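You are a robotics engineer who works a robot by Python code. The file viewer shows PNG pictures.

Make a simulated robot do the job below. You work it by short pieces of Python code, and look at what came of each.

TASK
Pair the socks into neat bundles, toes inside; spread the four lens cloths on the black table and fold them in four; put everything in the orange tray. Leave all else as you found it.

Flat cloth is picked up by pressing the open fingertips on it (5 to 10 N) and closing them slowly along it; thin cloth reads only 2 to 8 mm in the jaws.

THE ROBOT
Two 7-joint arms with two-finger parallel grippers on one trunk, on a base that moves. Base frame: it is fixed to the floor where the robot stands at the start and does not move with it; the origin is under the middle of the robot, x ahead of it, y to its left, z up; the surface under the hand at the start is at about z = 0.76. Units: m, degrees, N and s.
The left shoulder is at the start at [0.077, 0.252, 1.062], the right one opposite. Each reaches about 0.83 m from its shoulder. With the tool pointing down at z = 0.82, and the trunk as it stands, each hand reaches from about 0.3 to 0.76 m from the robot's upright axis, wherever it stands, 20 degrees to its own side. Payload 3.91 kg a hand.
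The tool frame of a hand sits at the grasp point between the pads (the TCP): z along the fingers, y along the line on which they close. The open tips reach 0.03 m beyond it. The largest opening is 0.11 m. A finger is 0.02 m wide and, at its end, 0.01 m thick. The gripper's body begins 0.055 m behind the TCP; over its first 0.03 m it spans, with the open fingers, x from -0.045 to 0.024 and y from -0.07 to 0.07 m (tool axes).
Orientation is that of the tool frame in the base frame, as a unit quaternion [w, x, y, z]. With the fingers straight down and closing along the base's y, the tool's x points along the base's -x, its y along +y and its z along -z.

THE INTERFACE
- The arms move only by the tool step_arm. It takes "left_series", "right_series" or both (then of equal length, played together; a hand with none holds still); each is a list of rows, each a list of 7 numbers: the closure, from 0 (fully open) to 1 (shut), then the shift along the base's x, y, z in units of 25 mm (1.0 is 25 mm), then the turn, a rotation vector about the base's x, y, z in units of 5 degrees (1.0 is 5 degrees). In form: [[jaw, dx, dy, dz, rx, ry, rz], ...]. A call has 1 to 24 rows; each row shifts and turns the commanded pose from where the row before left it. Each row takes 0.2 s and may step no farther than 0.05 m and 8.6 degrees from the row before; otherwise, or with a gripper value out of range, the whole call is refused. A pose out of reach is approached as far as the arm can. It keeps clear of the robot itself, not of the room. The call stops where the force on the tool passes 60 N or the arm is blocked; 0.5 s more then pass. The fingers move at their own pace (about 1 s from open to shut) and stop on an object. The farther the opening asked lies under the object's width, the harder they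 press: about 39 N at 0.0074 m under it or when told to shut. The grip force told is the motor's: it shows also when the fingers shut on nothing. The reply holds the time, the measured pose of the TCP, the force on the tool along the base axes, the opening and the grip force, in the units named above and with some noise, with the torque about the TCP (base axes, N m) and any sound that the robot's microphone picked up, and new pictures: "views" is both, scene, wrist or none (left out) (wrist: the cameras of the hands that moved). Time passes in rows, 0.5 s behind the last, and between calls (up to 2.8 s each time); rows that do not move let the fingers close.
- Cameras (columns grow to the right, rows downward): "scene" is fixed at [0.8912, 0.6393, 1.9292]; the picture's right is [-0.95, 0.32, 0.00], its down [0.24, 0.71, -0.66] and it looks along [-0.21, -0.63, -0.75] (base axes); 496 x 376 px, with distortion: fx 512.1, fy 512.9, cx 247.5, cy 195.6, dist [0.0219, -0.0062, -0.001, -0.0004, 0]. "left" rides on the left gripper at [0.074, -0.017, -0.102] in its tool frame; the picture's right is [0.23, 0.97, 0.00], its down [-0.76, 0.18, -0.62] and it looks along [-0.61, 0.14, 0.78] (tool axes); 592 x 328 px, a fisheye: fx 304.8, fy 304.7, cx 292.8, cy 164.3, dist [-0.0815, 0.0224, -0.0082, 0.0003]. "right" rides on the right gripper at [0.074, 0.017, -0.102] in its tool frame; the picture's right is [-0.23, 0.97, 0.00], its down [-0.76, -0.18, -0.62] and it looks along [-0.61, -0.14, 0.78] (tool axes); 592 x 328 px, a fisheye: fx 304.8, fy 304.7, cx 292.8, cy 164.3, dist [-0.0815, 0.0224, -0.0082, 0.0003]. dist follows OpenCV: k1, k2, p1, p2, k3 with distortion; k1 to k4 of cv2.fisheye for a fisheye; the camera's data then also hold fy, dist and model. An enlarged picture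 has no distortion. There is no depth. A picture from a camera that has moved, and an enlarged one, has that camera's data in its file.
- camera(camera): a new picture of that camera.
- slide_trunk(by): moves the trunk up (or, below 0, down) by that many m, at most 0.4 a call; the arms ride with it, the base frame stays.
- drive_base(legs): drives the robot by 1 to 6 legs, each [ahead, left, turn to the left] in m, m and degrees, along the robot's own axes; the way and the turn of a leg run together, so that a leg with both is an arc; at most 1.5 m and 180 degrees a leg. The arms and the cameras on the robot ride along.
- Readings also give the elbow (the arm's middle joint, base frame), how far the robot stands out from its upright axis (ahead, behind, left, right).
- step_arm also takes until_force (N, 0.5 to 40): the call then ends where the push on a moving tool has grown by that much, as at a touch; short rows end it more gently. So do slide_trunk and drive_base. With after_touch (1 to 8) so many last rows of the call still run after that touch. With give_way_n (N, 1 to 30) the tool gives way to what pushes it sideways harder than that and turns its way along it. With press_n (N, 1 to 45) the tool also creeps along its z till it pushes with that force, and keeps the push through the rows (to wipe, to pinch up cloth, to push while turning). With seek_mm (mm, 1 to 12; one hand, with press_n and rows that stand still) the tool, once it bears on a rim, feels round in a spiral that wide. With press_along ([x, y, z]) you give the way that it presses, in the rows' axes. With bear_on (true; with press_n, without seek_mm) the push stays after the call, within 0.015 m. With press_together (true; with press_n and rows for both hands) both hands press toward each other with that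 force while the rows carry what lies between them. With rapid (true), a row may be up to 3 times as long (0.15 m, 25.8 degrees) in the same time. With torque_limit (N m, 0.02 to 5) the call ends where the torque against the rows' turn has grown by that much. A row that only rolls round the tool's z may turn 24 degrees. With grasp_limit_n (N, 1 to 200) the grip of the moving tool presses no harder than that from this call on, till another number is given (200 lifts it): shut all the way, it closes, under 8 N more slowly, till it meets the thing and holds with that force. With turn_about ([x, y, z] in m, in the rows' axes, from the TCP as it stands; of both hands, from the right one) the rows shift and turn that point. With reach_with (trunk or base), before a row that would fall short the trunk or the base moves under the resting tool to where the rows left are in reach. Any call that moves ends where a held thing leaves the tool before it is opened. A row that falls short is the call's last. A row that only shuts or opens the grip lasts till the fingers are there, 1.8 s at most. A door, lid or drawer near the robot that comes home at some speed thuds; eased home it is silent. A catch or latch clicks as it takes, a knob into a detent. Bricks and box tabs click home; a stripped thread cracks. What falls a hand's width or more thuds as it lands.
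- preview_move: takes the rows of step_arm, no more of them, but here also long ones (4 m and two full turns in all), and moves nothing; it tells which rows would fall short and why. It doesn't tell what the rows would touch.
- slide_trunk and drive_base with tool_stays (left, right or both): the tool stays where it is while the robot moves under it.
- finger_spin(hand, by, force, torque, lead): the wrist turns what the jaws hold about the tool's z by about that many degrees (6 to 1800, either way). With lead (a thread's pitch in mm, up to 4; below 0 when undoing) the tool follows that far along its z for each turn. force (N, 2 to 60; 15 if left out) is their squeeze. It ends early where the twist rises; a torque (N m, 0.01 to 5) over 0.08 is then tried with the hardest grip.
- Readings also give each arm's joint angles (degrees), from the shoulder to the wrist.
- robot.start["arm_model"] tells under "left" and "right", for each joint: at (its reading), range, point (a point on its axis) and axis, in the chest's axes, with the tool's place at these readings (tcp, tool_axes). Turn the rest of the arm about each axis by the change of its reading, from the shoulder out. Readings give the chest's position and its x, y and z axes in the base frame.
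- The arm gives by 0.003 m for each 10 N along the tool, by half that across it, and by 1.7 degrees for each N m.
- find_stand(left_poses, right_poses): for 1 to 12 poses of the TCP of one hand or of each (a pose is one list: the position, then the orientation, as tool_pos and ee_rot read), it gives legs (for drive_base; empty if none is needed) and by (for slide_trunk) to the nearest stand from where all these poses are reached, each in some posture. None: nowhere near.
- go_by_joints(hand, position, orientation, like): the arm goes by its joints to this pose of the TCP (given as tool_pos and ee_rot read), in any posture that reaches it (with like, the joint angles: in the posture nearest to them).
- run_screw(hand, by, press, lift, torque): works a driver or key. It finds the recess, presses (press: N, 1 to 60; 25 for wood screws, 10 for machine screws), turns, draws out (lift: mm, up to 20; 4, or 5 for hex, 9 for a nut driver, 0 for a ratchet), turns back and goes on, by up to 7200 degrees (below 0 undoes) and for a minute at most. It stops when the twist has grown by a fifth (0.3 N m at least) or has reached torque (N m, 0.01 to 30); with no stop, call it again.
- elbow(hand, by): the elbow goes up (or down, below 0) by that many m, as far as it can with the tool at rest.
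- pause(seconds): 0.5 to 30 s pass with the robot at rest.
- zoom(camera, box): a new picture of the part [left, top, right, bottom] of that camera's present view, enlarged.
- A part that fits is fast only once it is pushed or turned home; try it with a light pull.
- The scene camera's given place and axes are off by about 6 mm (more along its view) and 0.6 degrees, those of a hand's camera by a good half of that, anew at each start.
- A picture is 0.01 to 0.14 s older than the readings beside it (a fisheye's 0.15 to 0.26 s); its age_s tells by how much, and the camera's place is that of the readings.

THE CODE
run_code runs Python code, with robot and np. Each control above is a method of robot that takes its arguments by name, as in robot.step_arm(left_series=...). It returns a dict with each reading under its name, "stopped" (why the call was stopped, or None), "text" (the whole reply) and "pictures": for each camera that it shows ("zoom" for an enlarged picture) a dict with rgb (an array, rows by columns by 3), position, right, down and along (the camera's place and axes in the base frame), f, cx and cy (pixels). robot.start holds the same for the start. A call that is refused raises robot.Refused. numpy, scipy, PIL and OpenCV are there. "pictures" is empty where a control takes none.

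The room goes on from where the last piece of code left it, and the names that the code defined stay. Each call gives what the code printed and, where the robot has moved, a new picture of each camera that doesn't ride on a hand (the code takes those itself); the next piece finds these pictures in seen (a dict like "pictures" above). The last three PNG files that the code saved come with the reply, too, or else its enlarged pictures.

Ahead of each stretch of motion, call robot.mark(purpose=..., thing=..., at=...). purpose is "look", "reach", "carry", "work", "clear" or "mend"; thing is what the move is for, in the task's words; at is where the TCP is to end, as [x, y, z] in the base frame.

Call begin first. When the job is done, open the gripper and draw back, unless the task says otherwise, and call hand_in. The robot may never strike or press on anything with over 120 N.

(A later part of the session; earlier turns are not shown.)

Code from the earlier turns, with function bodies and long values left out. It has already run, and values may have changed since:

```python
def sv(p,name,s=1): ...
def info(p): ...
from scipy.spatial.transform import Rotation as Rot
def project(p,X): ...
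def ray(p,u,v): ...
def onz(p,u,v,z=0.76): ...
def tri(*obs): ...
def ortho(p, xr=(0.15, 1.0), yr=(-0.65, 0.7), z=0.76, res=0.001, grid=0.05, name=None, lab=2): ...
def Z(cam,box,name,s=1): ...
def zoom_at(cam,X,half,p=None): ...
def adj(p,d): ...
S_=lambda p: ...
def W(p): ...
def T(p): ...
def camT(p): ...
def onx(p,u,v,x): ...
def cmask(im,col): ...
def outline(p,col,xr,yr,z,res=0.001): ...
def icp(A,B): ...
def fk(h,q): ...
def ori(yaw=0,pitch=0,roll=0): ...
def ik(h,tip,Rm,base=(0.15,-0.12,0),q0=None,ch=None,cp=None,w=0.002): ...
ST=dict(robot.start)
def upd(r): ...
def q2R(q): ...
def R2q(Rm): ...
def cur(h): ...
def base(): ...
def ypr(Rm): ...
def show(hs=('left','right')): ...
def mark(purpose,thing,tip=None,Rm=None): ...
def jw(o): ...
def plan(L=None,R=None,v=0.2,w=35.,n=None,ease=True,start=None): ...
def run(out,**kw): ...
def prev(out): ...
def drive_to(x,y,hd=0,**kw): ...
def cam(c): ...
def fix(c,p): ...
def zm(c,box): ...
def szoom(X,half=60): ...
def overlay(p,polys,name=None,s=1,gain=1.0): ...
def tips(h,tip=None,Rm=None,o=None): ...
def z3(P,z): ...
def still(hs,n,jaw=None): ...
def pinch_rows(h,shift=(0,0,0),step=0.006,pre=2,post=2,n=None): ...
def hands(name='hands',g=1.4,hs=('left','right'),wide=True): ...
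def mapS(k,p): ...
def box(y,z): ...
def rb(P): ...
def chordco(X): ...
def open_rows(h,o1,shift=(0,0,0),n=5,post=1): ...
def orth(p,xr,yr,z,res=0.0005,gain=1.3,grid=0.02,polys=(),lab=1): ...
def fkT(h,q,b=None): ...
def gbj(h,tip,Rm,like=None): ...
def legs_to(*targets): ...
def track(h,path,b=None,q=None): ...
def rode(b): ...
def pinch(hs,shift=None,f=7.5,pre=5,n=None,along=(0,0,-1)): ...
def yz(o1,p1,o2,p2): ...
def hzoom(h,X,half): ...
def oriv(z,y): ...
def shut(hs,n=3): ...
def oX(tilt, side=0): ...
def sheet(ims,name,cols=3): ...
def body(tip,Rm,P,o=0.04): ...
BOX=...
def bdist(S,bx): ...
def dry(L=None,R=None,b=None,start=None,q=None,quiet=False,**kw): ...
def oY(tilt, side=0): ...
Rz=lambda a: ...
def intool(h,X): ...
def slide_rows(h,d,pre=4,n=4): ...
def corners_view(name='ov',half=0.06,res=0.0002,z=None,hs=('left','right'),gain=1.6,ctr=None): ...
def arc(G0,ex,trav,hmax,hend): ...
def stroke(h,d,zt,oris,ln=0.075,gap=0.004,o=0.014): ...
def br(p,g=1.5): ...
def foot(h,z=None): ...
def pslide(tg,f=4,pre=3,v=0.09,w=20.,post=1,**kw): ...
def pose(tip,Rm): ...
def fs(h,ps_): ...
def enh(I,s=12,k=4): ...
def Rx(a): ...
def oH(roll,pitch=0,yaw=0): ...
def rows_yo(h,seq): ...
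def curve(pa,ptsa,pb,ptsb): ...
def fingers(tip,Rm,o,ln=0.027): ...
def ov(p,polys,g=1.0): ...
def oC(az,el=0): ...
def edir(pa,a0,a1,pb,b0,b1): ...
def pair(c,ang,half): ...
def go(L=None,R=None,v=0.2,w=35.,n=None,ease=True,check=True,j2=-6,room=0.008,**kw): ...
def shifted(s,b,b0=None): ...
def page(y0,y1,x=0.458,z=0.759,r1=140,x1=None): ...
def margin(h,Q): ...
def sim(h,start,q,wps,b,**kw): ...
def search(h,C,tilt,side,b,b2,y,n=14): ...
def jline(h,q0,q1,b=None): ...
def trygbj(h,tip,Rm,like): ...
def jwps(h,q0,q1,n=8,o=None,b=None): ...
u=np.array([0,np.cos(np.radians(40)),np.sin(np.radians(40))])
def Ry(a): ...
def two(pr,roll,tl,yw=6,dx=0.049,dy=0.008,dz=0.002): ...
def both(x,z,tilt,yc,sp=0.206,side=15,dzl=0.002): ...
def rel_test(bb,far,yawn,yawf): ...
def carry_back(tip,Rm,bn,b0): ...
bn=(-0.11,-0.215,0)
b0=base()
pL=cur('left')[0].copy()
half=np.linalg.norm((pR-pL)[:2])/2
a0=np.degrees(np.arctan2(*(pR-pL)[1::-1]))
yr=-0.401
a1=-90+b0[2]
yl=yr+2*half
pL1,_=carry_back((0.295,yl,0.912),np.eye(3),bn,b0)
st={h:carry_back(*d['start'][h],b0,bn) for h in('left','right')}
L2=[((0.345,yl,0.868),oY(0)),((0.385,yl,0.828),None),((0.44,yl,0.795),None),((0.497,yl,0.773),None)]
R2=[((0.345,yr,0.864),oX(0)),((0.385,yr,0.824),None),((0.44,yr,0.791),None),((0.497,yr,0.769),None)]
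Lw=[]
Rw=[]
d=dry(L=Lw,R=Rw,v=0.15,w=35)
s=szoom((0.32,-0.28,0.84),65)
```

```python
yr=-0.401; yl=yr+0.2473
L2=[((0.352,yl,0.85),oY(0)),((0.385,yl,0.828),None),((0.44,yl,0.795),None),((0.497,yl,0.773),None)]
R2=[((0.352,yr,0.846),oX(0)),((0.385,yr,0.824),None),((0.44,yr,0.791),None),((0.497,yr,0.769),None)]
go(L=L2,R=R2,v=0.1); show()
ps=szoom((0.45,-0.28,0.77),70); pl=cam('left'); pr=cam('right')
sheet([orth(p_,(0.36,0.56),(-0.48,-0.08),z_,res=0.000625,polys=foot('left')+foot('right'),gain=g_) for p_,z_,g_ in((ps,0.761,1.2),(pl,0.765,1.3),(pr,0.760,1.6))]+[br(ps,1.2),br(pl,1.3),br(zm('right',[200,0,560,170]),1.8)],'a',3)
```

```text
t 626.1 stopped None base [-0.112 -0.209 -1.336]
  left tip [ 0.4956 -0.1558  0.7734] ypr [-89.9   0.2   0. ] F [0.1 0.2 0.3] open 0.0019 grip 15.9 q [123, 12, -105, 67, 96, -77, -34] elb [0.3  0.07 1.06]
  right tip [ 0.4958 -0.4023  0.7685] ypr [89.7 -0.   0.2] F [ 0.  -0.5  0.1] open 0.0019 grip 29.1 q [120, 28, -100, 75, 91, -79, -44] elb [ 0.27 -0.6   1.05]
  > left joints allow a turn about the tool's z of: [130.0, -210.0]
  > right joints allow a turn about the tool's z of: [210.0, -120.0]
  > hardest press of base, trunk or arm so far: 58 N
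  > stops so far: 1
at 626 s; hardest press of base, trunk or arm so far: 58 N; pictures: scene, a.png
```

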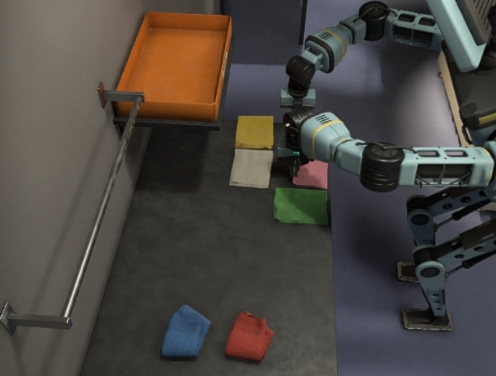

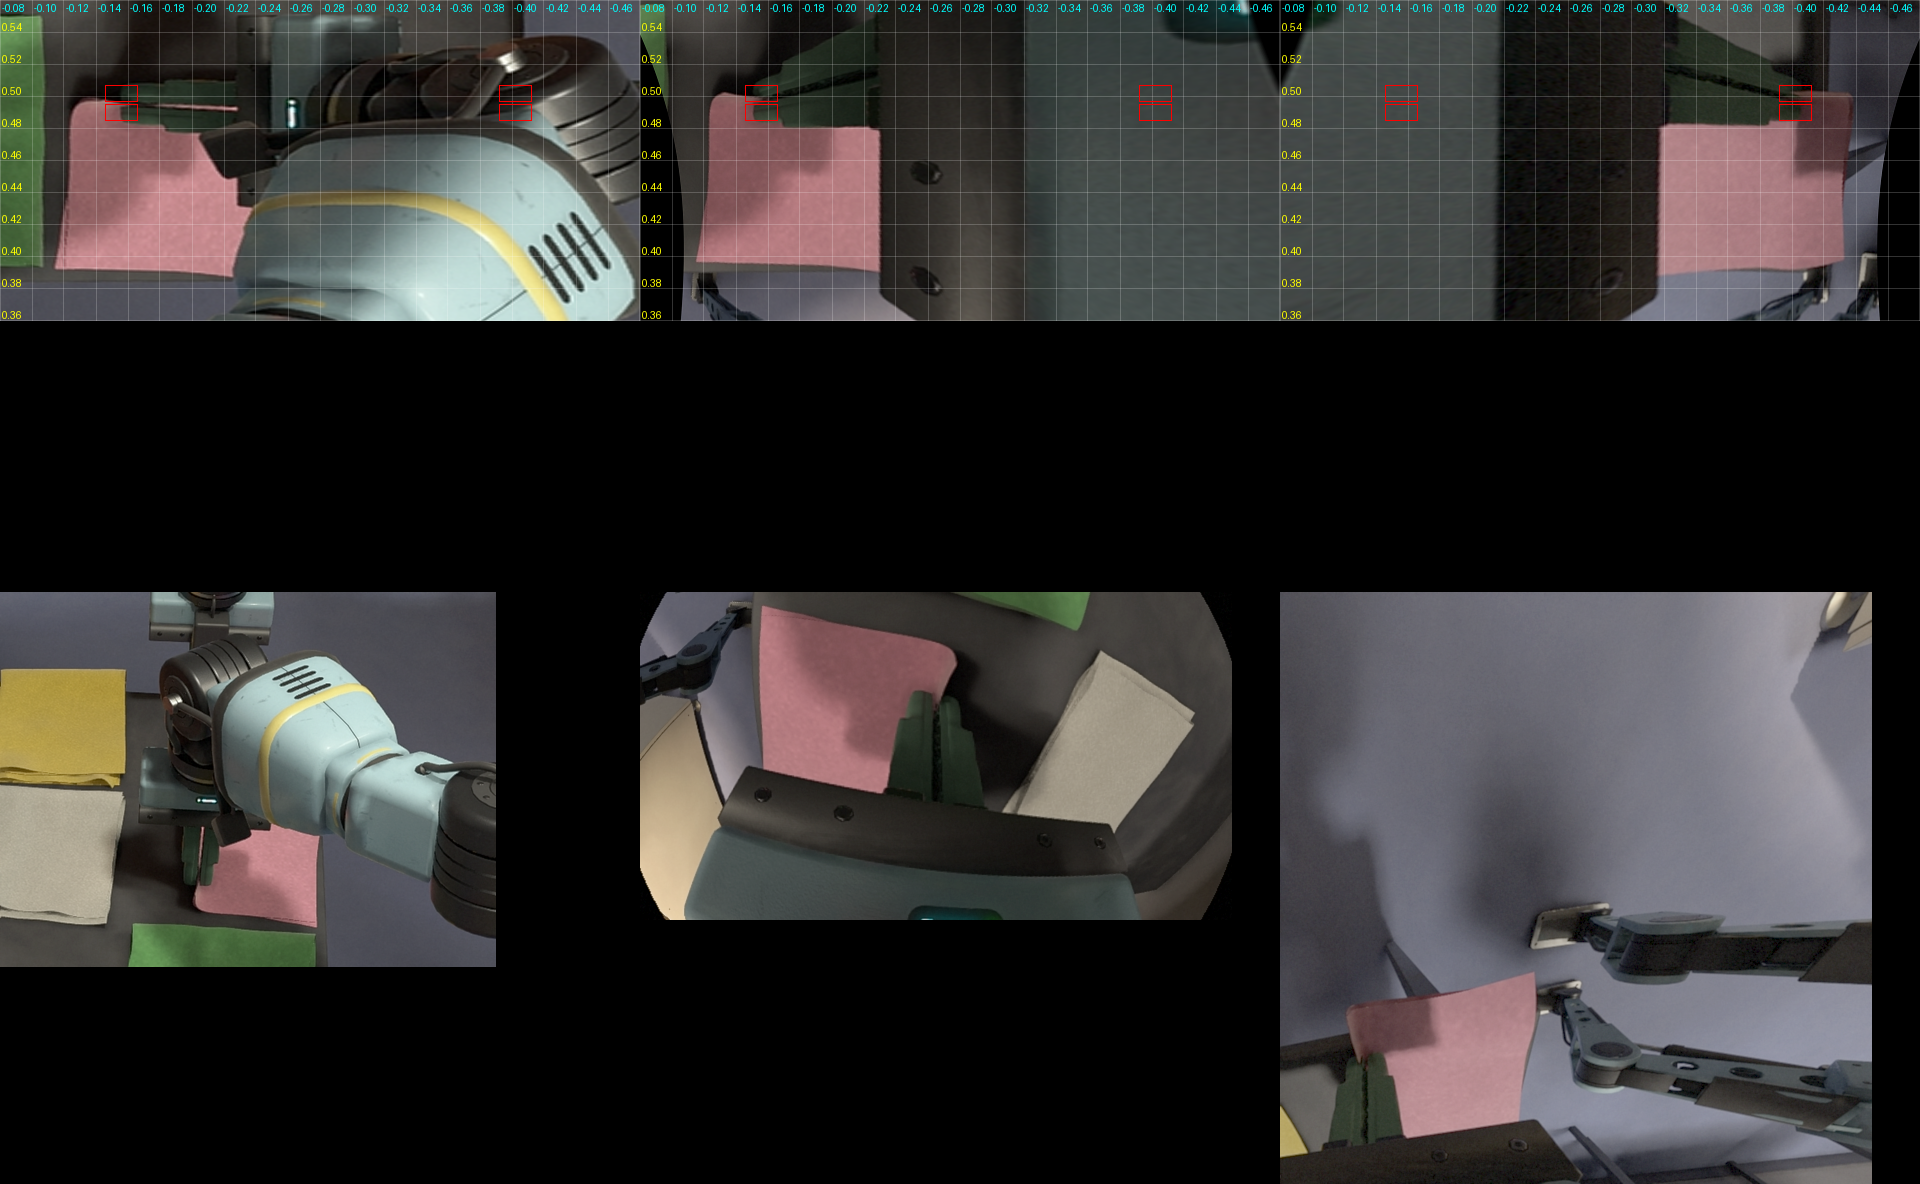

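```python
pL=cur('left')[0].copy(); pR=cur('right')[0].copy()
mark('clear','pink lens cloth',pR+[0.016,0,0.022],oX(2))
go([(pL+[0.003,0,-0.001],None,0.012),(pL+[0.009,0,-0.002],oY(0),0.012),(pL+[0.017,0,-0.002],oY(0),0.012),(pL+[0.017,0.003,0.022],oY(2),0.012)],
   [(pR+[0.003,0,-0.001],None,0.012),(pR+[0.009,0,-0.002],oX(0),0.012),(pR+[0.016,0,-0.002],oX(0),0.012),(pR+[0.016,-0.001,0.022],oX(2),0.012)],v=0.045,ease=False)
L=[((0.505,-0.11,0.84),oY(8)),((0.47,0.0,0.875),oY(14)),((0.45,0.08,0.89),oY(18))]
R=[((0.495,-0.42,0.825),oX(18),0.02),((0.40,-0.455,0.82),oX(55),0.04),((0.362,-0.432,0.759),oX(90),0.052)]
mark('reach','pink lens cloth',(0.46,-0.432,0.759),oX(90))
s=dry(L,R,v=0.2,w=50); go(L,R,v=0.2,w=50); show()
ps=szoom((0.46,-0.27,0.77),55); z=hzoom('right',(0.44,-0.42,0.75),70)
sheet([orth(ps,(0.36,0.60),(-0.47,-0.08),0.761,res=0.0004),ov(z,fingers(np.array([0.46,-0.432,0.759]),oX(90),0.052),1.8)],'a',2)
```

```text
left n 13 err 0.0001 min [124, 12, -105, 66, 84, -78, -36] max [140, 58, -103, 110, 95, -75, -29] elb [0.17 0.3  1.11] {}
right n 13 err 0.0001 min [89, 27, -121, 73, -53, -94, -45] max [126, 60, -98, 140, 90, -68, 26] elb [ 0.15 -0.7   0.92] {}
   hand-hand 0.131
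t 630.9 stopped None base [-0.112 -0.209 -1.336]
  left tip [0.4509 0.0792 0.8899] ypr [-90.   -0.2  17.8] F [1.  0.3 1.6] open 0.0119 grip 0.0 q [141, 57, -107, 110, 84, -75, -36] elb [0.17 0.3  1.12]
  right tip [ 0.362  -0.4315  0.7593] ypr [ 90.3   0.2 -90. ] F [-0.5  0.2  0.4] open 0.0521 grip 0.0 q [88, 49, -120, 124, -54, -94, 26] elb [ 0.15 -0.7   0.92]
  > left joints allow a turn about the tool's z of: [130.0, -210.0]
  > right joints allow a turn about the tool's z of: [160.0, -210.0]
  > hardest press of base, trunk or arm so far: 58 N
  > stops so far: 1
at 631 s; hardest press of base, trunk or arm so far: 58 N; pictures: scene, a.png
```

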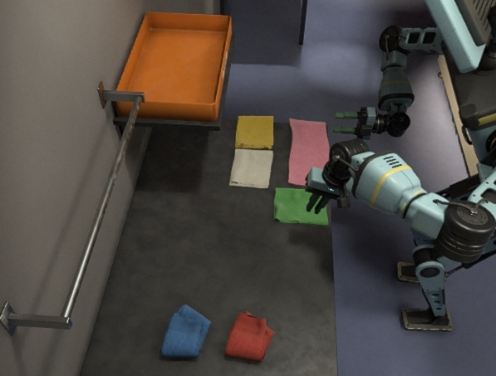

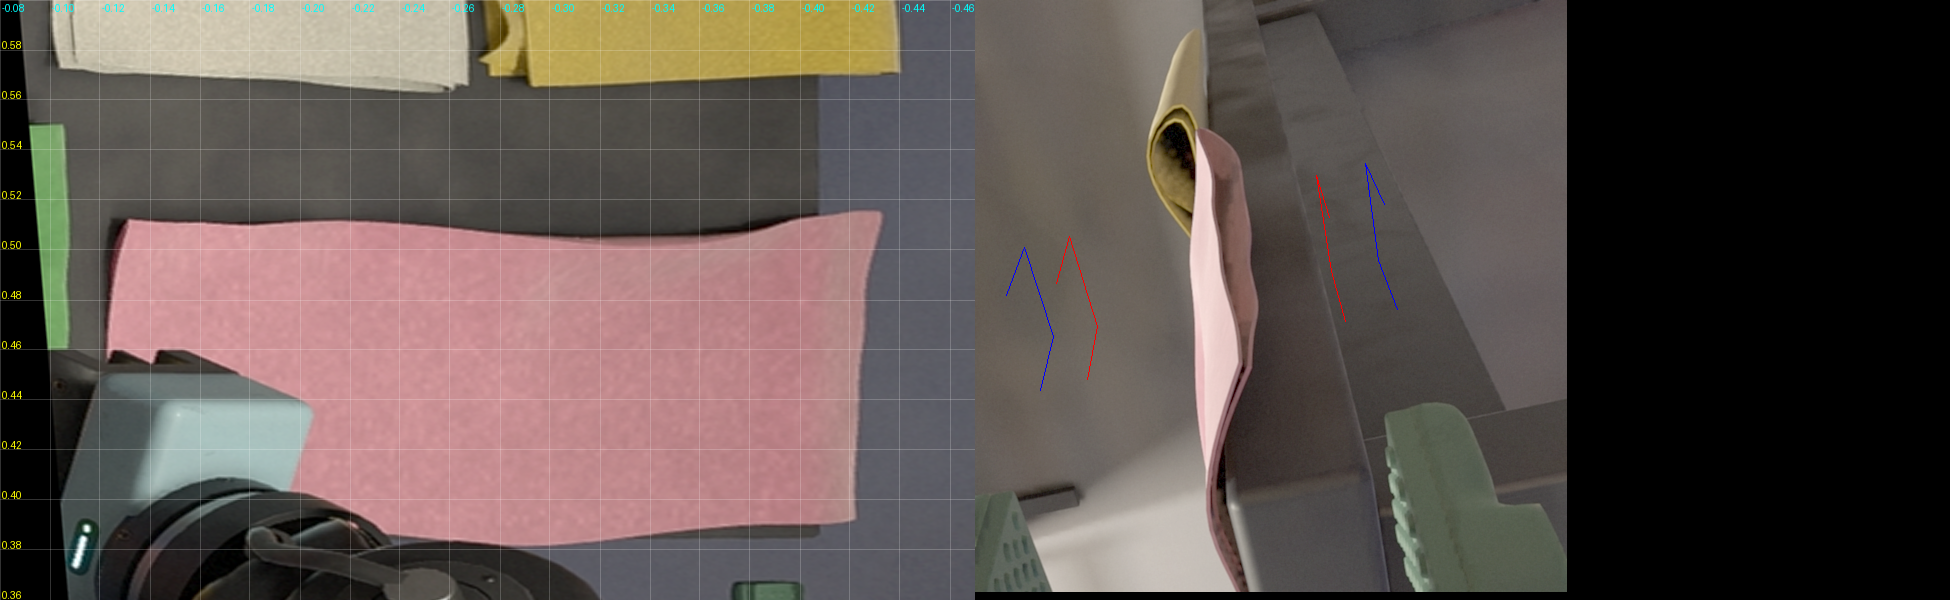

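```python
for nm,(u_,v_),xs in [('corner top',(256,487),(0.385,0.39,0.395)),('near tip',(268,367),(0.392,0.397,0.402)),('mid',(245,250),(0.44,0.45,0.46)),('crease tip',(224,128),(0.51,0.52))]:
    print(nm,[onx(z,u_,v_,x).round(4).tolist() for x in xs])
d=dry(R=[((0.462,-0.431,0.759),oX(90))]); d=dry(R=page(-0.431,-0.15,x=0.462,x1=0.462),**d); print(d['q']['right'].round())
```

```text
corner top [[0.385, -0.4188, 0.7576], [0.39, -0.416, 0.7581], [0.395, -0.4131, 0.7586]]
near tip [[0.392, -0.4357, 0.7518], [0.397, -0.4334, 0.7521], [0.402, -0.4312, 0.7524]]
mid [[0.44, -0.4386, 0.754], [0.45, -0.4353, 0.7546], [0.46, -0.432, 0.7551]]
crease tip [[0.51, -0.4448, 0.7564], [0.52, -0.4426, 0.7569]]
right n 5 err 0.0 min [88, 44, -120, 110, -53, -94, 26] max [94, 48, -114, 124, -44, -82, 31] elb [ 0.18 -0.68  0.93] {'table': -0.0}
   hand-hand 0.394
right n 22 err 0.0002 min [94, -12, -133, 88, -44, -104, -98] max [121, 44, -114, 122, 1, -82, 31] elb [ 0.27 -0.38  0.99] {'table': -0.007}
   hand-hand 0.152
[ 114.  -12. -133.   88.    1. -102.  -98.]
at 631 s; hardest press of base, trunk or arm so far: 58 N; pictures: none, as the robot has not moved
```

```python
bb=(-0.12,-0.105,0)
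d=dry(R=[((0.462,-0.431,0.759),oX(90))],b=bb); d=dry(R=page(-0.431,-0.15,x=0.462,x1=0.462),b=bb,**d); print(d['q']['right'].round())
drive_to(*bb,tool_stays='right'); show(['right'])
z=hzoom('right',(0.44,-0.42,0.75),70)
ov(z,fingers(np.array([0.46,-0.431,0.759]),oX(90),0.052),1.8).save('a.png')
```

```text
right n 5 err 0.0 min [93, 58, -124, 109, -60, -82, 39] max [98, 66, -119, 122, -50, -72, 42] elb [ 0.13 -0.63  0.97] {'table': -0.0}
   hand-hand 0.394
right n 22 err 0.0002 min [98, 6, -134, 103, -50, -103, -98] max [123, 60, -119, 128, -10, -72, 42] elb [ 0.28 -0.37  1.  ] {'table': -0.007}
   hand-hand 0.152
[ 115.    6. -134.  103.  -10. -103.  -98.]
t 633.7 stopped None base [-0.125 -0.105  0.364]
  right tip [ 0.3626 -0.4334  0.759 ] ypr [ 90.3   0.2 -90. ] F [-0.2 -0.2  0.8] open 0.0521 grip 0.0 q [91, 67, -122, 122, -60, -82, 39] elb [ 0.08 -0.65  0.97]
  > hardest press of base, trunk or arm so far: 58 N
  > stops so far: 1
at 634 s; hardest press of base, trunk or arm so far: 58 N; pictures: scene, a.png
```

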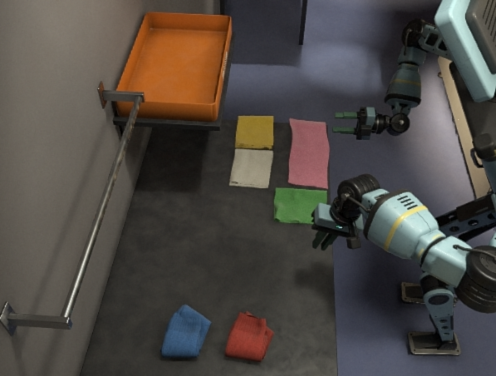

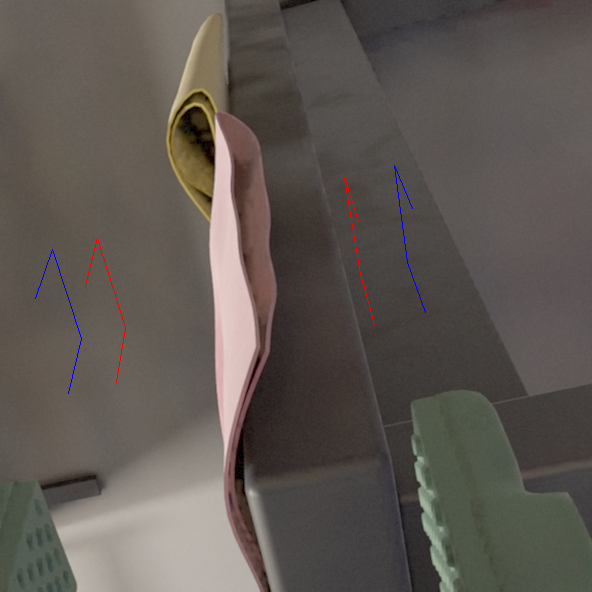

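```python
print([onx(z,250,483,x).round(4).tolist() for x in(0.385,0.39)],[onx(z,263,358,x).round(4).tolist() for x in(0.395,0.40)])
go(R=[((0.461,-0.4335,0.759),oX(90),0.045)],v=0.1)
tp=np.array([0.461,-0.4335,0.759])
run({'right':rows_yo('right',[(tp,0.03),(tp,0.016),(tp,0),(tp,0),(tp,0),(tp,0)])}); show(['right'])
z=hzoom('right',np.array([0.46,-0.43,0.755]),80); ps=szoom((0.46,-0.27,0.77),55)
sheet([br(z,1.6),orth(ps,(0.36,0.56),(-0.47,-0.08),0.761,res=0.0004)],'a',2)
```

```text
[[0.385, -0.4201, 0.7588], [0.39, -0.4172, 0.7593]] [[0.395, -0.4363, 0.7529], [0.4, -0.434, 0.7532]]
t 637.7 stopped None base [-0.125 -0.105  0.364]
  right tip [ 0.461  -0.4333  0.7608] ypr [ 89.7  -0.1 -90.2] F [-0.4 -0.4  3.9] open 0.0024 grip 38.8 q [96, 60, -117, 109, -51, -72, 41] elb [ 0.13 -0.63  0.97]
  > right joints allow a turn about the tool's z of: [140.0, -220.0]
  > hardest press of base, trunk or arm so far: 58 N
  > stops so far: 1
at 638 s; hardest press of base, trunk or arm so far: 58 N; pictures: scene, a.png
```

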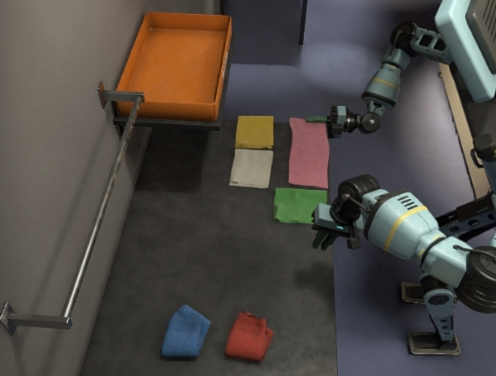

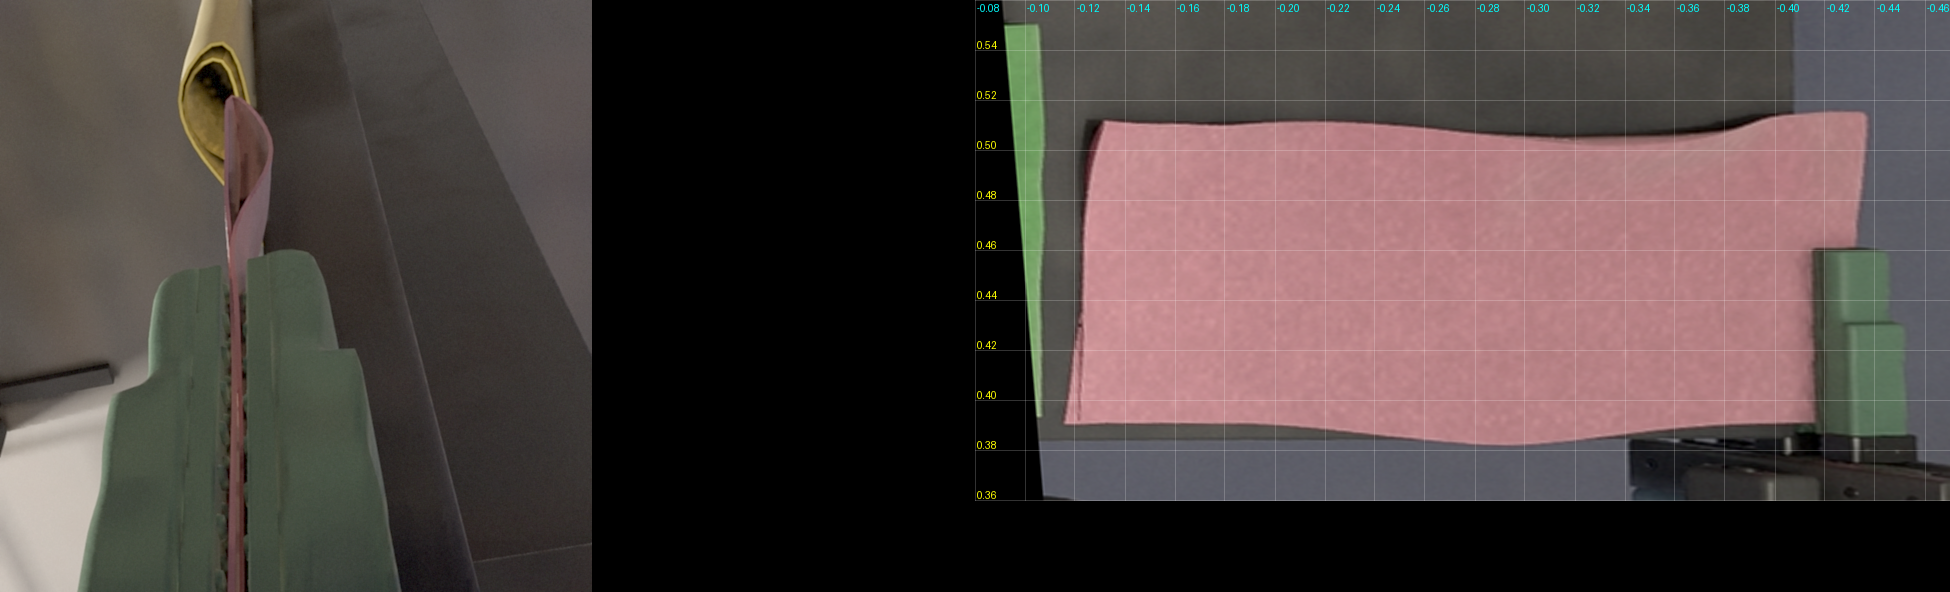

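```python
wp=page(-0.4335,-0.141,x=0.461,x1=0.461)
mark('work','pink lens cloth',wp[-1][0],wp[-1][1])
go(R=wp,v=0.13,w=45); show(['right'])
z=hzoom('right',np.array([0.48,-0.17,0.78]),120); s=szoom(np.array([0.46,-0.2,0.76]),45)
sheet([br(z,1.5),orth(s,(0.36,0.56),(-0.33,-0.07),0.76,res=0.00034)],'a',2)
```

```text
t 642.5 stopped None base [-0.125 -0.105  0.364]
  right tip [ 0.4604 -0.1413  0.7882] ypr [-90.2 -40.2  90.3] F [-0.3 -0.3  0.9] open 0.0024 grip 39.3 q [105, 13, -121, 102, -22, -101, -111] elb [ 0.27 -0.4   0.95]
  > right joints allow a turn about the tool's z of: [340.0, -90.0]
  > hardest press of base, trunk or arm so far: 58 N
  > stops so far: 1
at 643 s; hardest press of base, trunk or arm so far: 58 N; pictures: scene, a.png
```

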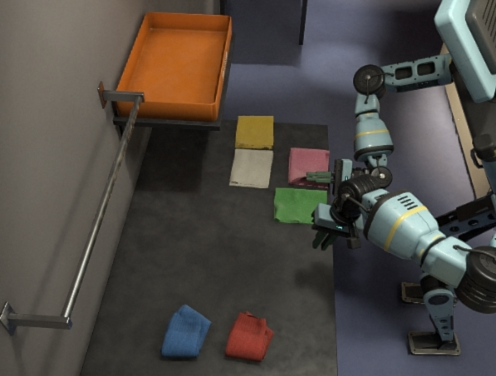

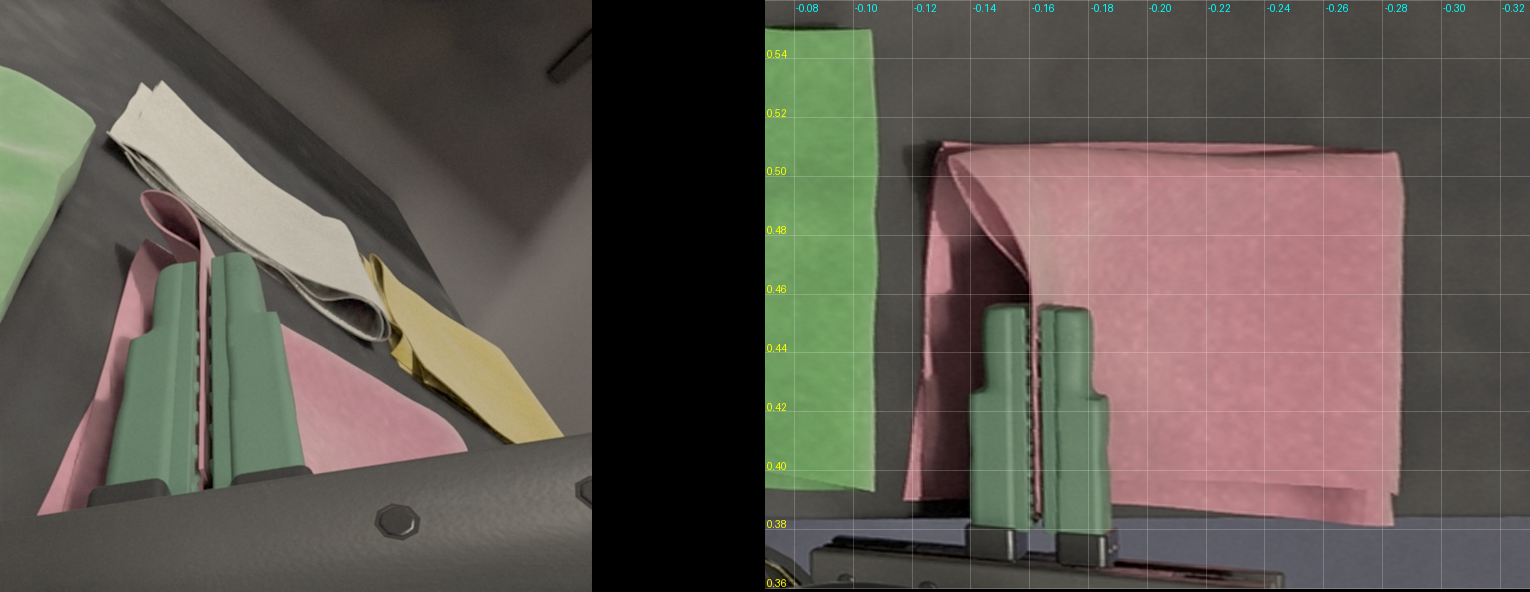

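```python
s=szoom(np.array([0.84,-0.25,1.09]),85)
orth(s,(0.68,1.0),(-0.50,0.0),1.121,res=0.0005).save('a.png'); orth(s,(0.68,1.0),(-0.50,0.0),1.066,res=0.0005).save('b.png')
s=szoom(np.array([0.67,0.39,0.77]),60); orth(s,(0.50,0.85),(0.28,0.50),0.772,res=0.0004).rotate(90,expand=True).save('c.png')
```

```text
at 643 s; hardest press of base, trunk or arm so far: 58 N; pictures: a.png, b.png, c.png
```

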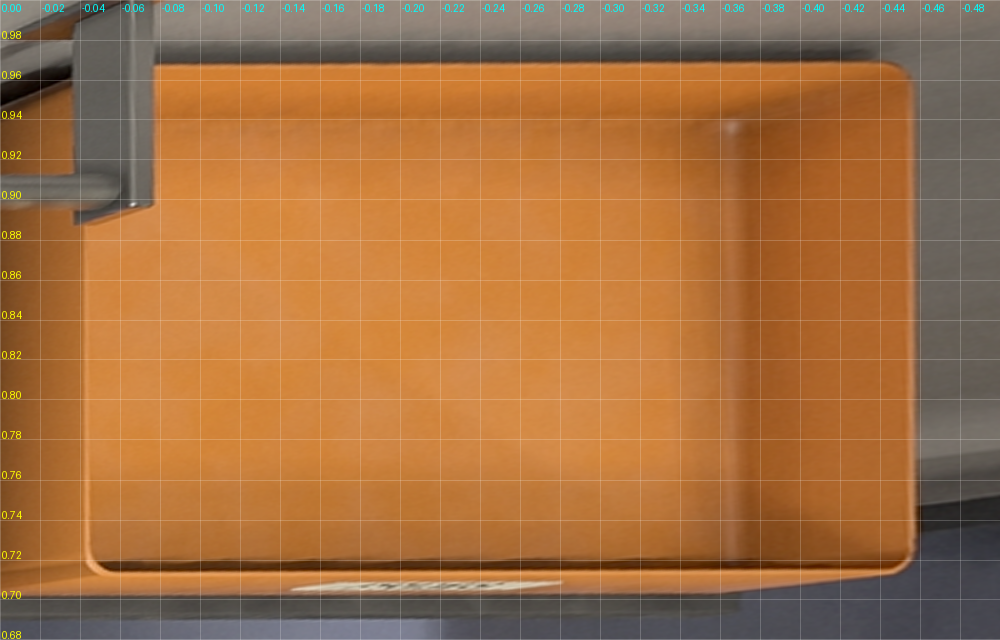

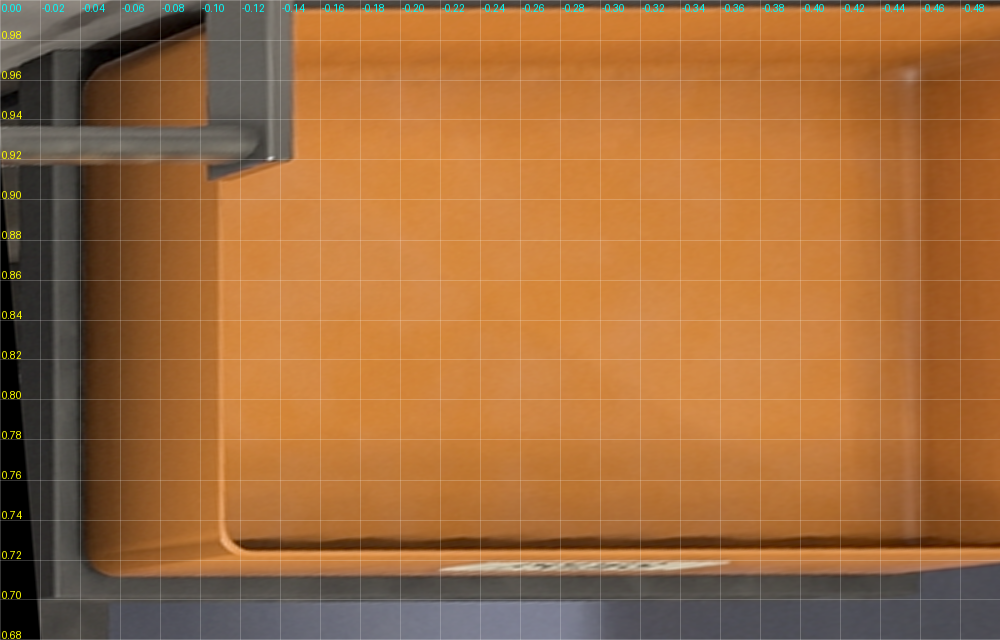

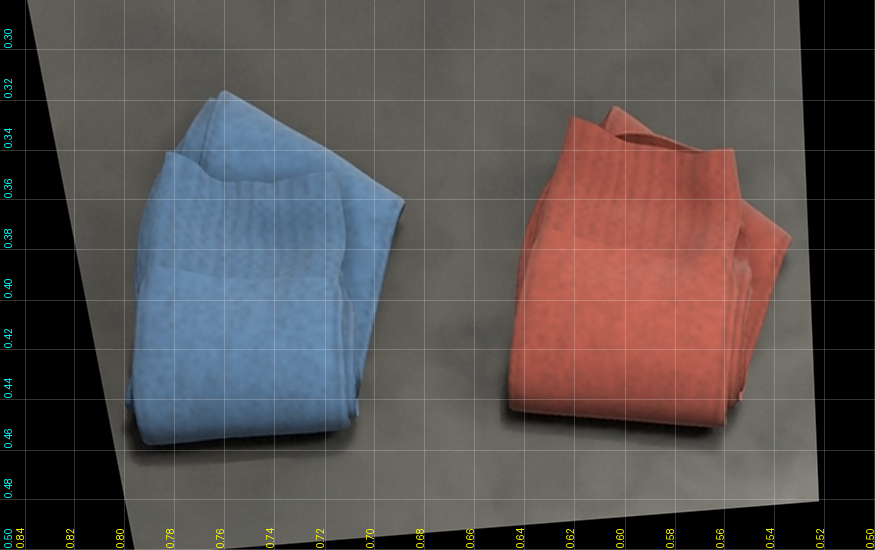

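```python
def oK(roll,pitch=0,cam=0): return Ry(-pitch)@Rx(roll)@ori(cam)   # fingers to +y and down, closing in the y-z plane
BOX['table']=((0.385,-0.417,0.735),(0.98,0.58,0.76))
def traywalls(S):
    bx=[((0.712,-0.456,1.044),(0.718,-0.043,1.121)),((0.712,-0.458,1.044),(0.97,-0.452,1.121)),((0.712,-0.047,1.044),(0.97,-0.041,1.121)),((0.964,-0.456,1.044),(0.97,-0.043,1.121)),((0.70,-0.467,1.044),(0.98,-0.033,1.066))]
    return min(bdist(S,b_) for b_ in bx)
poses={'clampY':((0.63,-0.423,0.766),58,0),'clampP':((0.45,-0.423,0.766),58,0),'slideG':((0.47,-0.06,0.766),20,0),'slideGr':((0.63,-0.22,0.766),20,0),'up':((0.58,-0.42,1.27),65,0),'topA':((0.785,-0.10,1.26),60,10),'relA':((0.785,-0.225,1.09),28,10),'relB':((0.80,-0.425,1.095),22,10)}
for camo in(0,180):
  for bb in((0.12,-0.2,0),(0.18,-0.2,0),(0.18,-0.12,0),(0.18,-0.28,0)):
    print(camo,bb); q=np.array([115,35,-100,100,60,-70,50 if camo==0 else -110.])
    for nm,(tp,r_,p_) in poses.items():
        Rm=oK(r_,p_,camo); qq,e,P=ik('right',tp,Rm,bb,q); S=body(np.array(tp),Rm,P)
        print('   ',nm,qq.round().astype(int).tolist(),round(e,3),'elb',P[3].round(2),'tray',round(traywalls(S),3))
```

```text
0 (0.12, -0.2, 0)
    clampY [102, 62, -93, 90, 145, -54, -3] 0.0 elb [ 0.37 -0.73  1.  ] tray 0.153
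    clampP [92, 86, -96, 125, 137, -39, -4] 0.0 elb [ 0.24 -0.78  1.03] tray 0.264
    slideG [100, 3, -87, 107, 65, -79, 102] 0.0 elb [ 0.51 -0.44  0.94] tray 0.151
    slideGr [105, 26, -83, 97, 82, -72, 69] 0.0 elb [ 0.5  -0.57  0.97] tray 0.04
    up [130, 51, -42, 84, 138, -92, 61] 0.0 elb [ 0.42 -0.7   1.11] tray 0.175
    topA [148, -10, -57, 11, 117, -78, 28] 0.108 elb [ 0.48 -0.37  1.22] tray 0.132
    relA [134, 9, -65, 48, 96, -92, 41] 0.0 elb [ 0.52 -0.48  1.14] tray 0.041
    relB [134, 24, -60, 44, 90, -105, 23] 0.0 elb [ 0.5  -0.56  1.14] tray 0.001
0 (0.18, -0.2, 0)
    clampY [99, 70, -93, 104, 142, -48, -2] 0.0 elb [ 0.39 -0.75  1.01] tray 0.153
    clampP [88, 93, -99, 134, 136, -35, -9] 0.0 elb [ 0.26 -0.79  1.05] tray 0.264
    slideG [97, 1, -88, 116, 60, -83, 112] 0.0 elb [ 0.56 -0.43  0.92] tray 0.119
    slideGr [100, 30, -80, 111, 76, -76, 78] 0.0 elb [ 0.54 -0.59  0.95] tray 0.04
    up [134, 61, -47, 96, 146, -86, 64] 0.0 elb [ 0.43 -0.73  1.12] tray 0.175
    topA [141, 2, -54, 44, 112, -78, 47] 0.0 elb [ 0.57 -0.44  1.18] tray 0.085
    relA [130, 17, -61, 72, 96, -93, 55] 0.0 elb [ 0.58 -0.53  1.12] tray 0.033
    relB [131, 35, -59, 69, 96, -105, 38] 0.0 elb [ 0.54 -0.62  1.12] tray 0.001
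0 (0.18, -0.12, 0)
    clampY [102, 75, -97, 95, 148, -59, -13] 0.0 elb [ 0.36 -0.69  1.02] tray 0.153
    clampP [97, 101, -106, 124, 144, -50, -21] 0.0 elb [ 0.22 -0.7   1.07] tray 0.264
    slideG [98, 15, -89, 129, 61, -82, 112] 0.0 elb [ 0.56 -0.43  0.93] tray 0.116
    slideGr [102, 43, -82, 116, 81, -72, 71] 0.0 elb [ 0.51 -0.58  0.98] tray 0.04
    up [132, 65, -43, 87, 149, -97, 59] 0.0 elb [ 0.41 -0.67  1.11] tray 0.175
    topA [139, 13, -55, 53, 117, -81, 47] 0.0 elb [ 0.57 -0.42  1.17] tray 0.08
    relA [129, 28, -61, 76, 99, -95, 50] 0.0 elb [ 0.56 -0.5   1.12] tray 0.036
    relB [132, 41, -61, 64, 98, -107, 27] 0.0 elb [ 0.52 -0.57  1.12] tray 0.001
0 (0.18, -0.28, 0)
    clampY [96, 62, -90, 109, 131, -39, 12] 0.0 elb [ 0.42 -0.81  0.98] tray 0.153
    clampP [85, 81, -96, 140, 110, -23, 21] 0.0 elb [ 0.32 -0.86  1.01] tray 0.264
    slideG [100, -12, -91, 100, 62, -79, 111] 0.0 elb [ 0.55 -0.43  0.94] tray 0.111
    slideGr [104, 16, -85, 102, 75, -73, 84] 0.0 elb [ 0.57 -0.6   0.96] tray 0.04
    up [129, 49, -39, 102, 135, -80, 76] 0.0 elb [ 0.48 -0.77  1.11] tray 0.175
    topA [147, -15, -48, 19, 105, -78, 39] 0.0 elb [ 0.54 -0.42  1.21] tray 0.113
    relA [133, 7, -65, 63, 95, -89, 57] 0.0 elb [ 0.58 -0.54  1.14] tray 0.039
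    relB [135, 29, -69, 70, 101, -97, 45] 0.0 elb [ 0.55 -0.67  1.14] tray 0.001
180 (0.12, -0.2, 0)
    clampY [77, 58, -58, 90, 126, -63, -172] 0.0 elb [ 0.35 -0.72  0.93] tray 0.16
    clampP [19, 77, -15, 125, 123, -49, -172] 0.0 elb [ 0.21 -0.77  0.98] tray 0.249
    slideG [101, 3, -87, 107, 65, -78, -77] 0.0 elb [ 0.51 -0.44  0.94] tray 0.15
    slideGr [106, 26, -84, 97, 83, -71, -111] 0.0 elb [ 0.5  -0.57  0.98] tray 0.04
    up [129, 51, -41, 84, 137, -93, -118] 0.0 elb [ 0.42 -0.7   1.11] tray 0.183
    topA [147, -10, -54, 11, 114, -79, -152] 0.108 elb [ 0.48 -0.37  1.22] tray 0.125
    relA [135, 10, -66, 48, 97, -91, -139] 0.0 elb [ 0.52 -0.48  1.15] tray 0.024
    relB [134, 24, -61, 44, 90, -104, -157] 0.0 elb [ 0.5  -0.56  1.14] tray 0.001
180 (0.18, -0.2, 0)
    clampY [71, 67, -58, 104, 127, -56, -172] 0.0 elb [ 0.36 -0.75  0.95] tray 0.16
    clampP [141, 98, -147, 136, 120, -39, -172] 0.074 elb [ 0.24 -0.78  1.03] tray 0.249
    slideG [97, 1, -89, 116, 60, -83, -68] 0.0 elb [ 0.56 -0.43  0.92] tray 0.117
    slideGr [101, 30, -81, 111, 76, -75, -102] 0.0 elb [ 0.54 -0.59  0.96] tray 0.04
    up [131, 59, -42, 96, 144, -87, -114] 0.0 elb [ 0.44 -0.73  1.11] tray 0.183
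    topA [141, 2, -55, 44, 112, -77, -133] 0.0 elb [ 0.57 -0.44  1.18] tray 0.086
    relA [130, 18, -62, 72, 96, -93, -125] 0.0 elb [ 0.58 -0.53  1.12] tray 0.024
    relB [133, 36, -63, 69, 99, -103, -143] 0.0 elb [ 0.54 -0.63  1.13] tray 0.001
180 (0.18, -0.12, 0)
    clampY [44, 58, -15, 95, 116, -81, -172] 0.0 elb [ 0.32 -0.65  0.89] tray 0.16
    clampP [170, 135, -147, 126, 110, -84, -172] 0.087 elb [ 0.13 -0.62  0.88] tray 0.249
    slideG [100, 15, -90, 129, 61, -81, -67] 0.0 elb [ 0.56 -0.43  0.94] tray 0.108
    slideGr [105, 43, -86, 116, 82, -70, -109] 0.0 elb [ 0.51 -0.58  0.99] tray 0.04
    up [130, 64, -40, 87, 147, -98, -120] 0.0 elb [ 0.41 -0.66  1.11] tray 0.183
    topA [140, 14, -58, 53, 119, -79, -134] 0.0 elb [ 0.57 -0.43  1.18] tray 0.083
    relA [130, 28, -62, 76, 100, -94, -130] 0.0 elb [ 0.56 -0.51  1.12] tray 0.024
    relB [132, 41, -61, 64, 98, -107, -153] 0.0 elb [ 0.52 -0.57  1.12] tray 0.001
180 (0.18, -0.28, 0)
    clampY [93, 62, -85, 109, 128, -41, -166] 0.0 elb [ 0.42 -0.81  0.98] tray 0.16
    clampP [84, 81, -95, 140, 109, -23, -158] 0.0 elb [ 0.32 -0.86  1.01] tray 0.249
    slideG [102, -12, -92, 100, 63, -77, -68] 0.0 elb [ 0.56 -0.43  0.95] tray 0.104
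    slideGr [105, 17, -85, 102, 76, -73, -96] 0.0 elb [ 0.57 -0.6   0.97] tray 0.04
    up [129, 49, -39, 102, 135, -80, -104] 0.0 elb [ 0.48 -0.77  1.11] tray 0.183
    topA [146, -16, -46, 19, 104, -78, -141] 0.0 elb [ 0.54 -0.42  1.21] tray 0.113
    relA [133, 7, -66, 63, 95, -89, -123] 0.0 elb [ 0.58 -0.54  1.14] tray 0.024
    relB [136, 29, -70, 70, 102, -97, -135] 0.0 elb [ 0.55 -0.67  1.14] tray 0.001
at 643 s; hardest press of base, trunk or arm so far: 58 N; pictures: none, as the robot has not moved
```

```python
p0=cur('right')[0].copy(); bn=(0.17,-0.15,0); b0=base()
tY=carry_back((0.63,-0.495,0.815),oK(58),bn,b0)
Rw=[(p0+0.02*u,oH(140),0.014),(p0+0.05*u,oH(140),0.014),((0.44,-0.17,0.875),oH(90,10),0.014),((0.42,-0.30,0.88),oH(25,25,10),0.025),((0.38,-0.41,0.85),Rz(45)@oH(-40,32),0.04),(tY[0],tY[1],0.05)]
for a,b_ in zip(Rw[:-1],Rw[1:]): print(round(np.degrees(Rot.from_matrix(b_[1]@a[1].T).magnitude())),end=' ')
d=dry(R=Rw,v=0.2,w=45); print(d['q']['right'].round())
print(np.round(oK(58),2)); print(np.round(Rz(90)@oH(0,32),2)); print(np.round(Rz(45)@oH(-40,32),2))
```

```text
0 51 64 57 119 right n 38 err 0.0001 min [83, 9, -121, 91, -22, -101, -114] max [106, 89, -64, 138, 143, -20, -6] elb [ 0.04 -0.67  1.01] {'table': -0.007}
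   hand-hand 0.187
[ 86.  77. -70.  91. 143. -71.  -6.]
[[-1.    0.    0.  ]
 [ 0.    0.53  0.85]
 [ 0.    0.85 -0.53]]
[[ 1.   -0.    0.  ]
 [-0.   -0.53  0.85]
 [-0.   -0.85 -0.53]]
[[ 0.3  -0.74  0.6 ]
 [-0.78  0.17  0.6 ]
 [-0.55 -0.65 -0.53]]
at 643 s; hardest press of base, trunk or arm so far: 58 N; pictures: none, as the robot has not moved
```

```python
Rw=[(p0+0.02*u,oH(140),0.014),(p0+0.05*u,oH(140),0.014),((0.445,-0.16,0.875),oH(90,10),0.014),((0.43,-0.26,0.885),oH(35,42),0.02),((0.40,-0.36,0.865),Ry(-15)@Rx(8)@ori(80),0.03),((0.36,-0.42,0.84),Rx(32)@ori(35),0.04),(tY[0],tY[1],0.05)]
for a,b_ in zip(Rw[:-1],Rw[1:]): print(round(np.degrees(Rot.from_matrix(b_[1]@a[1].T).magnitude())),end=' ')
d=dry(R=Rw,v=0.2,w=45); print(d['q']['right'].round())
out,path=plan(None,Rw,0.2,45); print(prev({h:x[:24] for h,x in out.items()}))
```

```text
0 51 63 58 57 43 right n 36 err 0.0001 min [48, 9, -121, 91, -22, -111, -114] max [106, 46, 7, 129, 103, -98, 16] elb [ 0.05 -0.59  0.84] {'table': -0.007}
   hand-hand 0.187
[  48.   44.    7.   91.  103. -105.   16.]
every row is in reach
at 643 s; hardest press of base, trunk or arm so far: 58 N; pictures: scene
```

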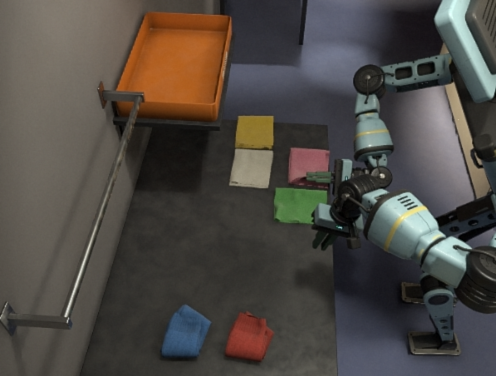

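```python
mark('clear','pink lens cloth',Rw[2][0],Rw[2][1])
run({'right':rows_yo('right',[(p0,0.014)]*3)})
go(R=Rw,v=0.2,w=45); show(['right'])
s=szoom(np.array([0.53,-0.2,0.76]),85)
orth(s,(0.36,0.72),(-0.46,0.06),0.765,res=0.0004).save('a.png')
```

```text
t 652.1 stopped None base [-0.125 -0.105  0.364]
  right tip [ 0.3366 -0.4473  0.8152] ypr [ 0.4 -0.  57.9] F [-0.  -0.4 -0.2] open 0.0502 grip 0.1 q [48, 65, -15, 93, 124, -84, 7] elb [ 0.03 -0.66  0.93]
  > right joints allow a turn about the tool's z of: [170.0, -190.0]
  > hardest press of base, trunk or arm so far: 58 N
  > stops so far: 1
at 652 s; hardest press of base, trunk or arm so far: 58 N; pictures: scene, a.png
```

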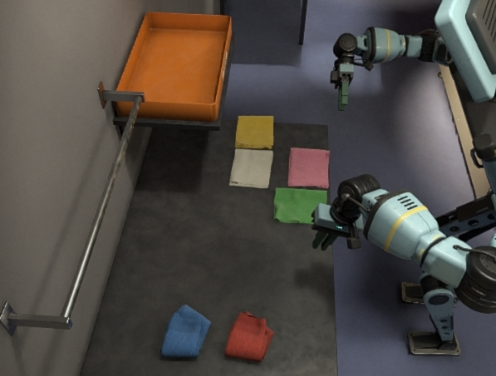

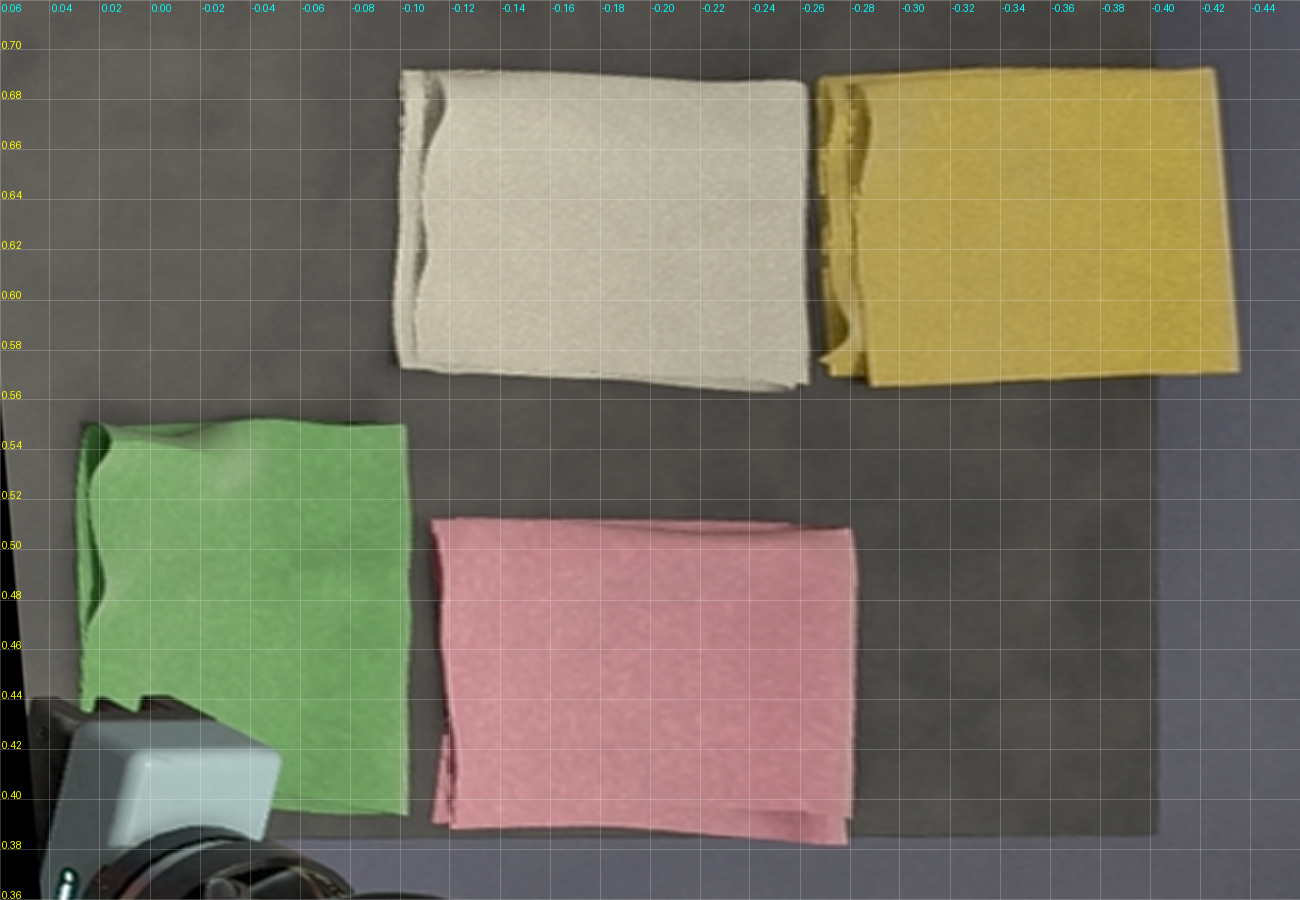

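```python
mark('reach','yellow lens cloth',(0.63,-0.423,0.766),oK(58))
drive_to(*bn); show()
X=np.array([0.63,-0.42,0.77]); z=hzoom('right',X,75); pr=cam('right'); s=szoom(np.array([0.63,-0.40,0.77]),45)
sheet([br(pr,1.5),br(z,1.6),br(s,1.3).resize((783,592))],'a',3)
```

```text
t 654.5 stopped None base [ 0.175 -0.153  0.364]
  left tip [0.733  0.1476 0.8893] ypr [-88.9  -0.2  17.7] F [0.9 0.5 1.8] open 0.0119 grip 0.0 q [141, 57, -107, 110, 84, -75, -36] elb [0.45 0.36 1.12]
  right tip [ 0.6314 -0.4944  0.8147] ypr [ 0.  -0.1 57.8] F [ 0.2 -0.1 -0.3] open 0.0502 grip 0.1 q [48, 65, -15, 93, 124, -84, 7] elb [ 0.32 -0.7   0.93]
  > hardest press of base, trunk or arm so far: 58 N
  > stops so far: 1
at 654 s; hardest press of base, trunk or arm so far: 58 N; pictures: scene, a.png
```

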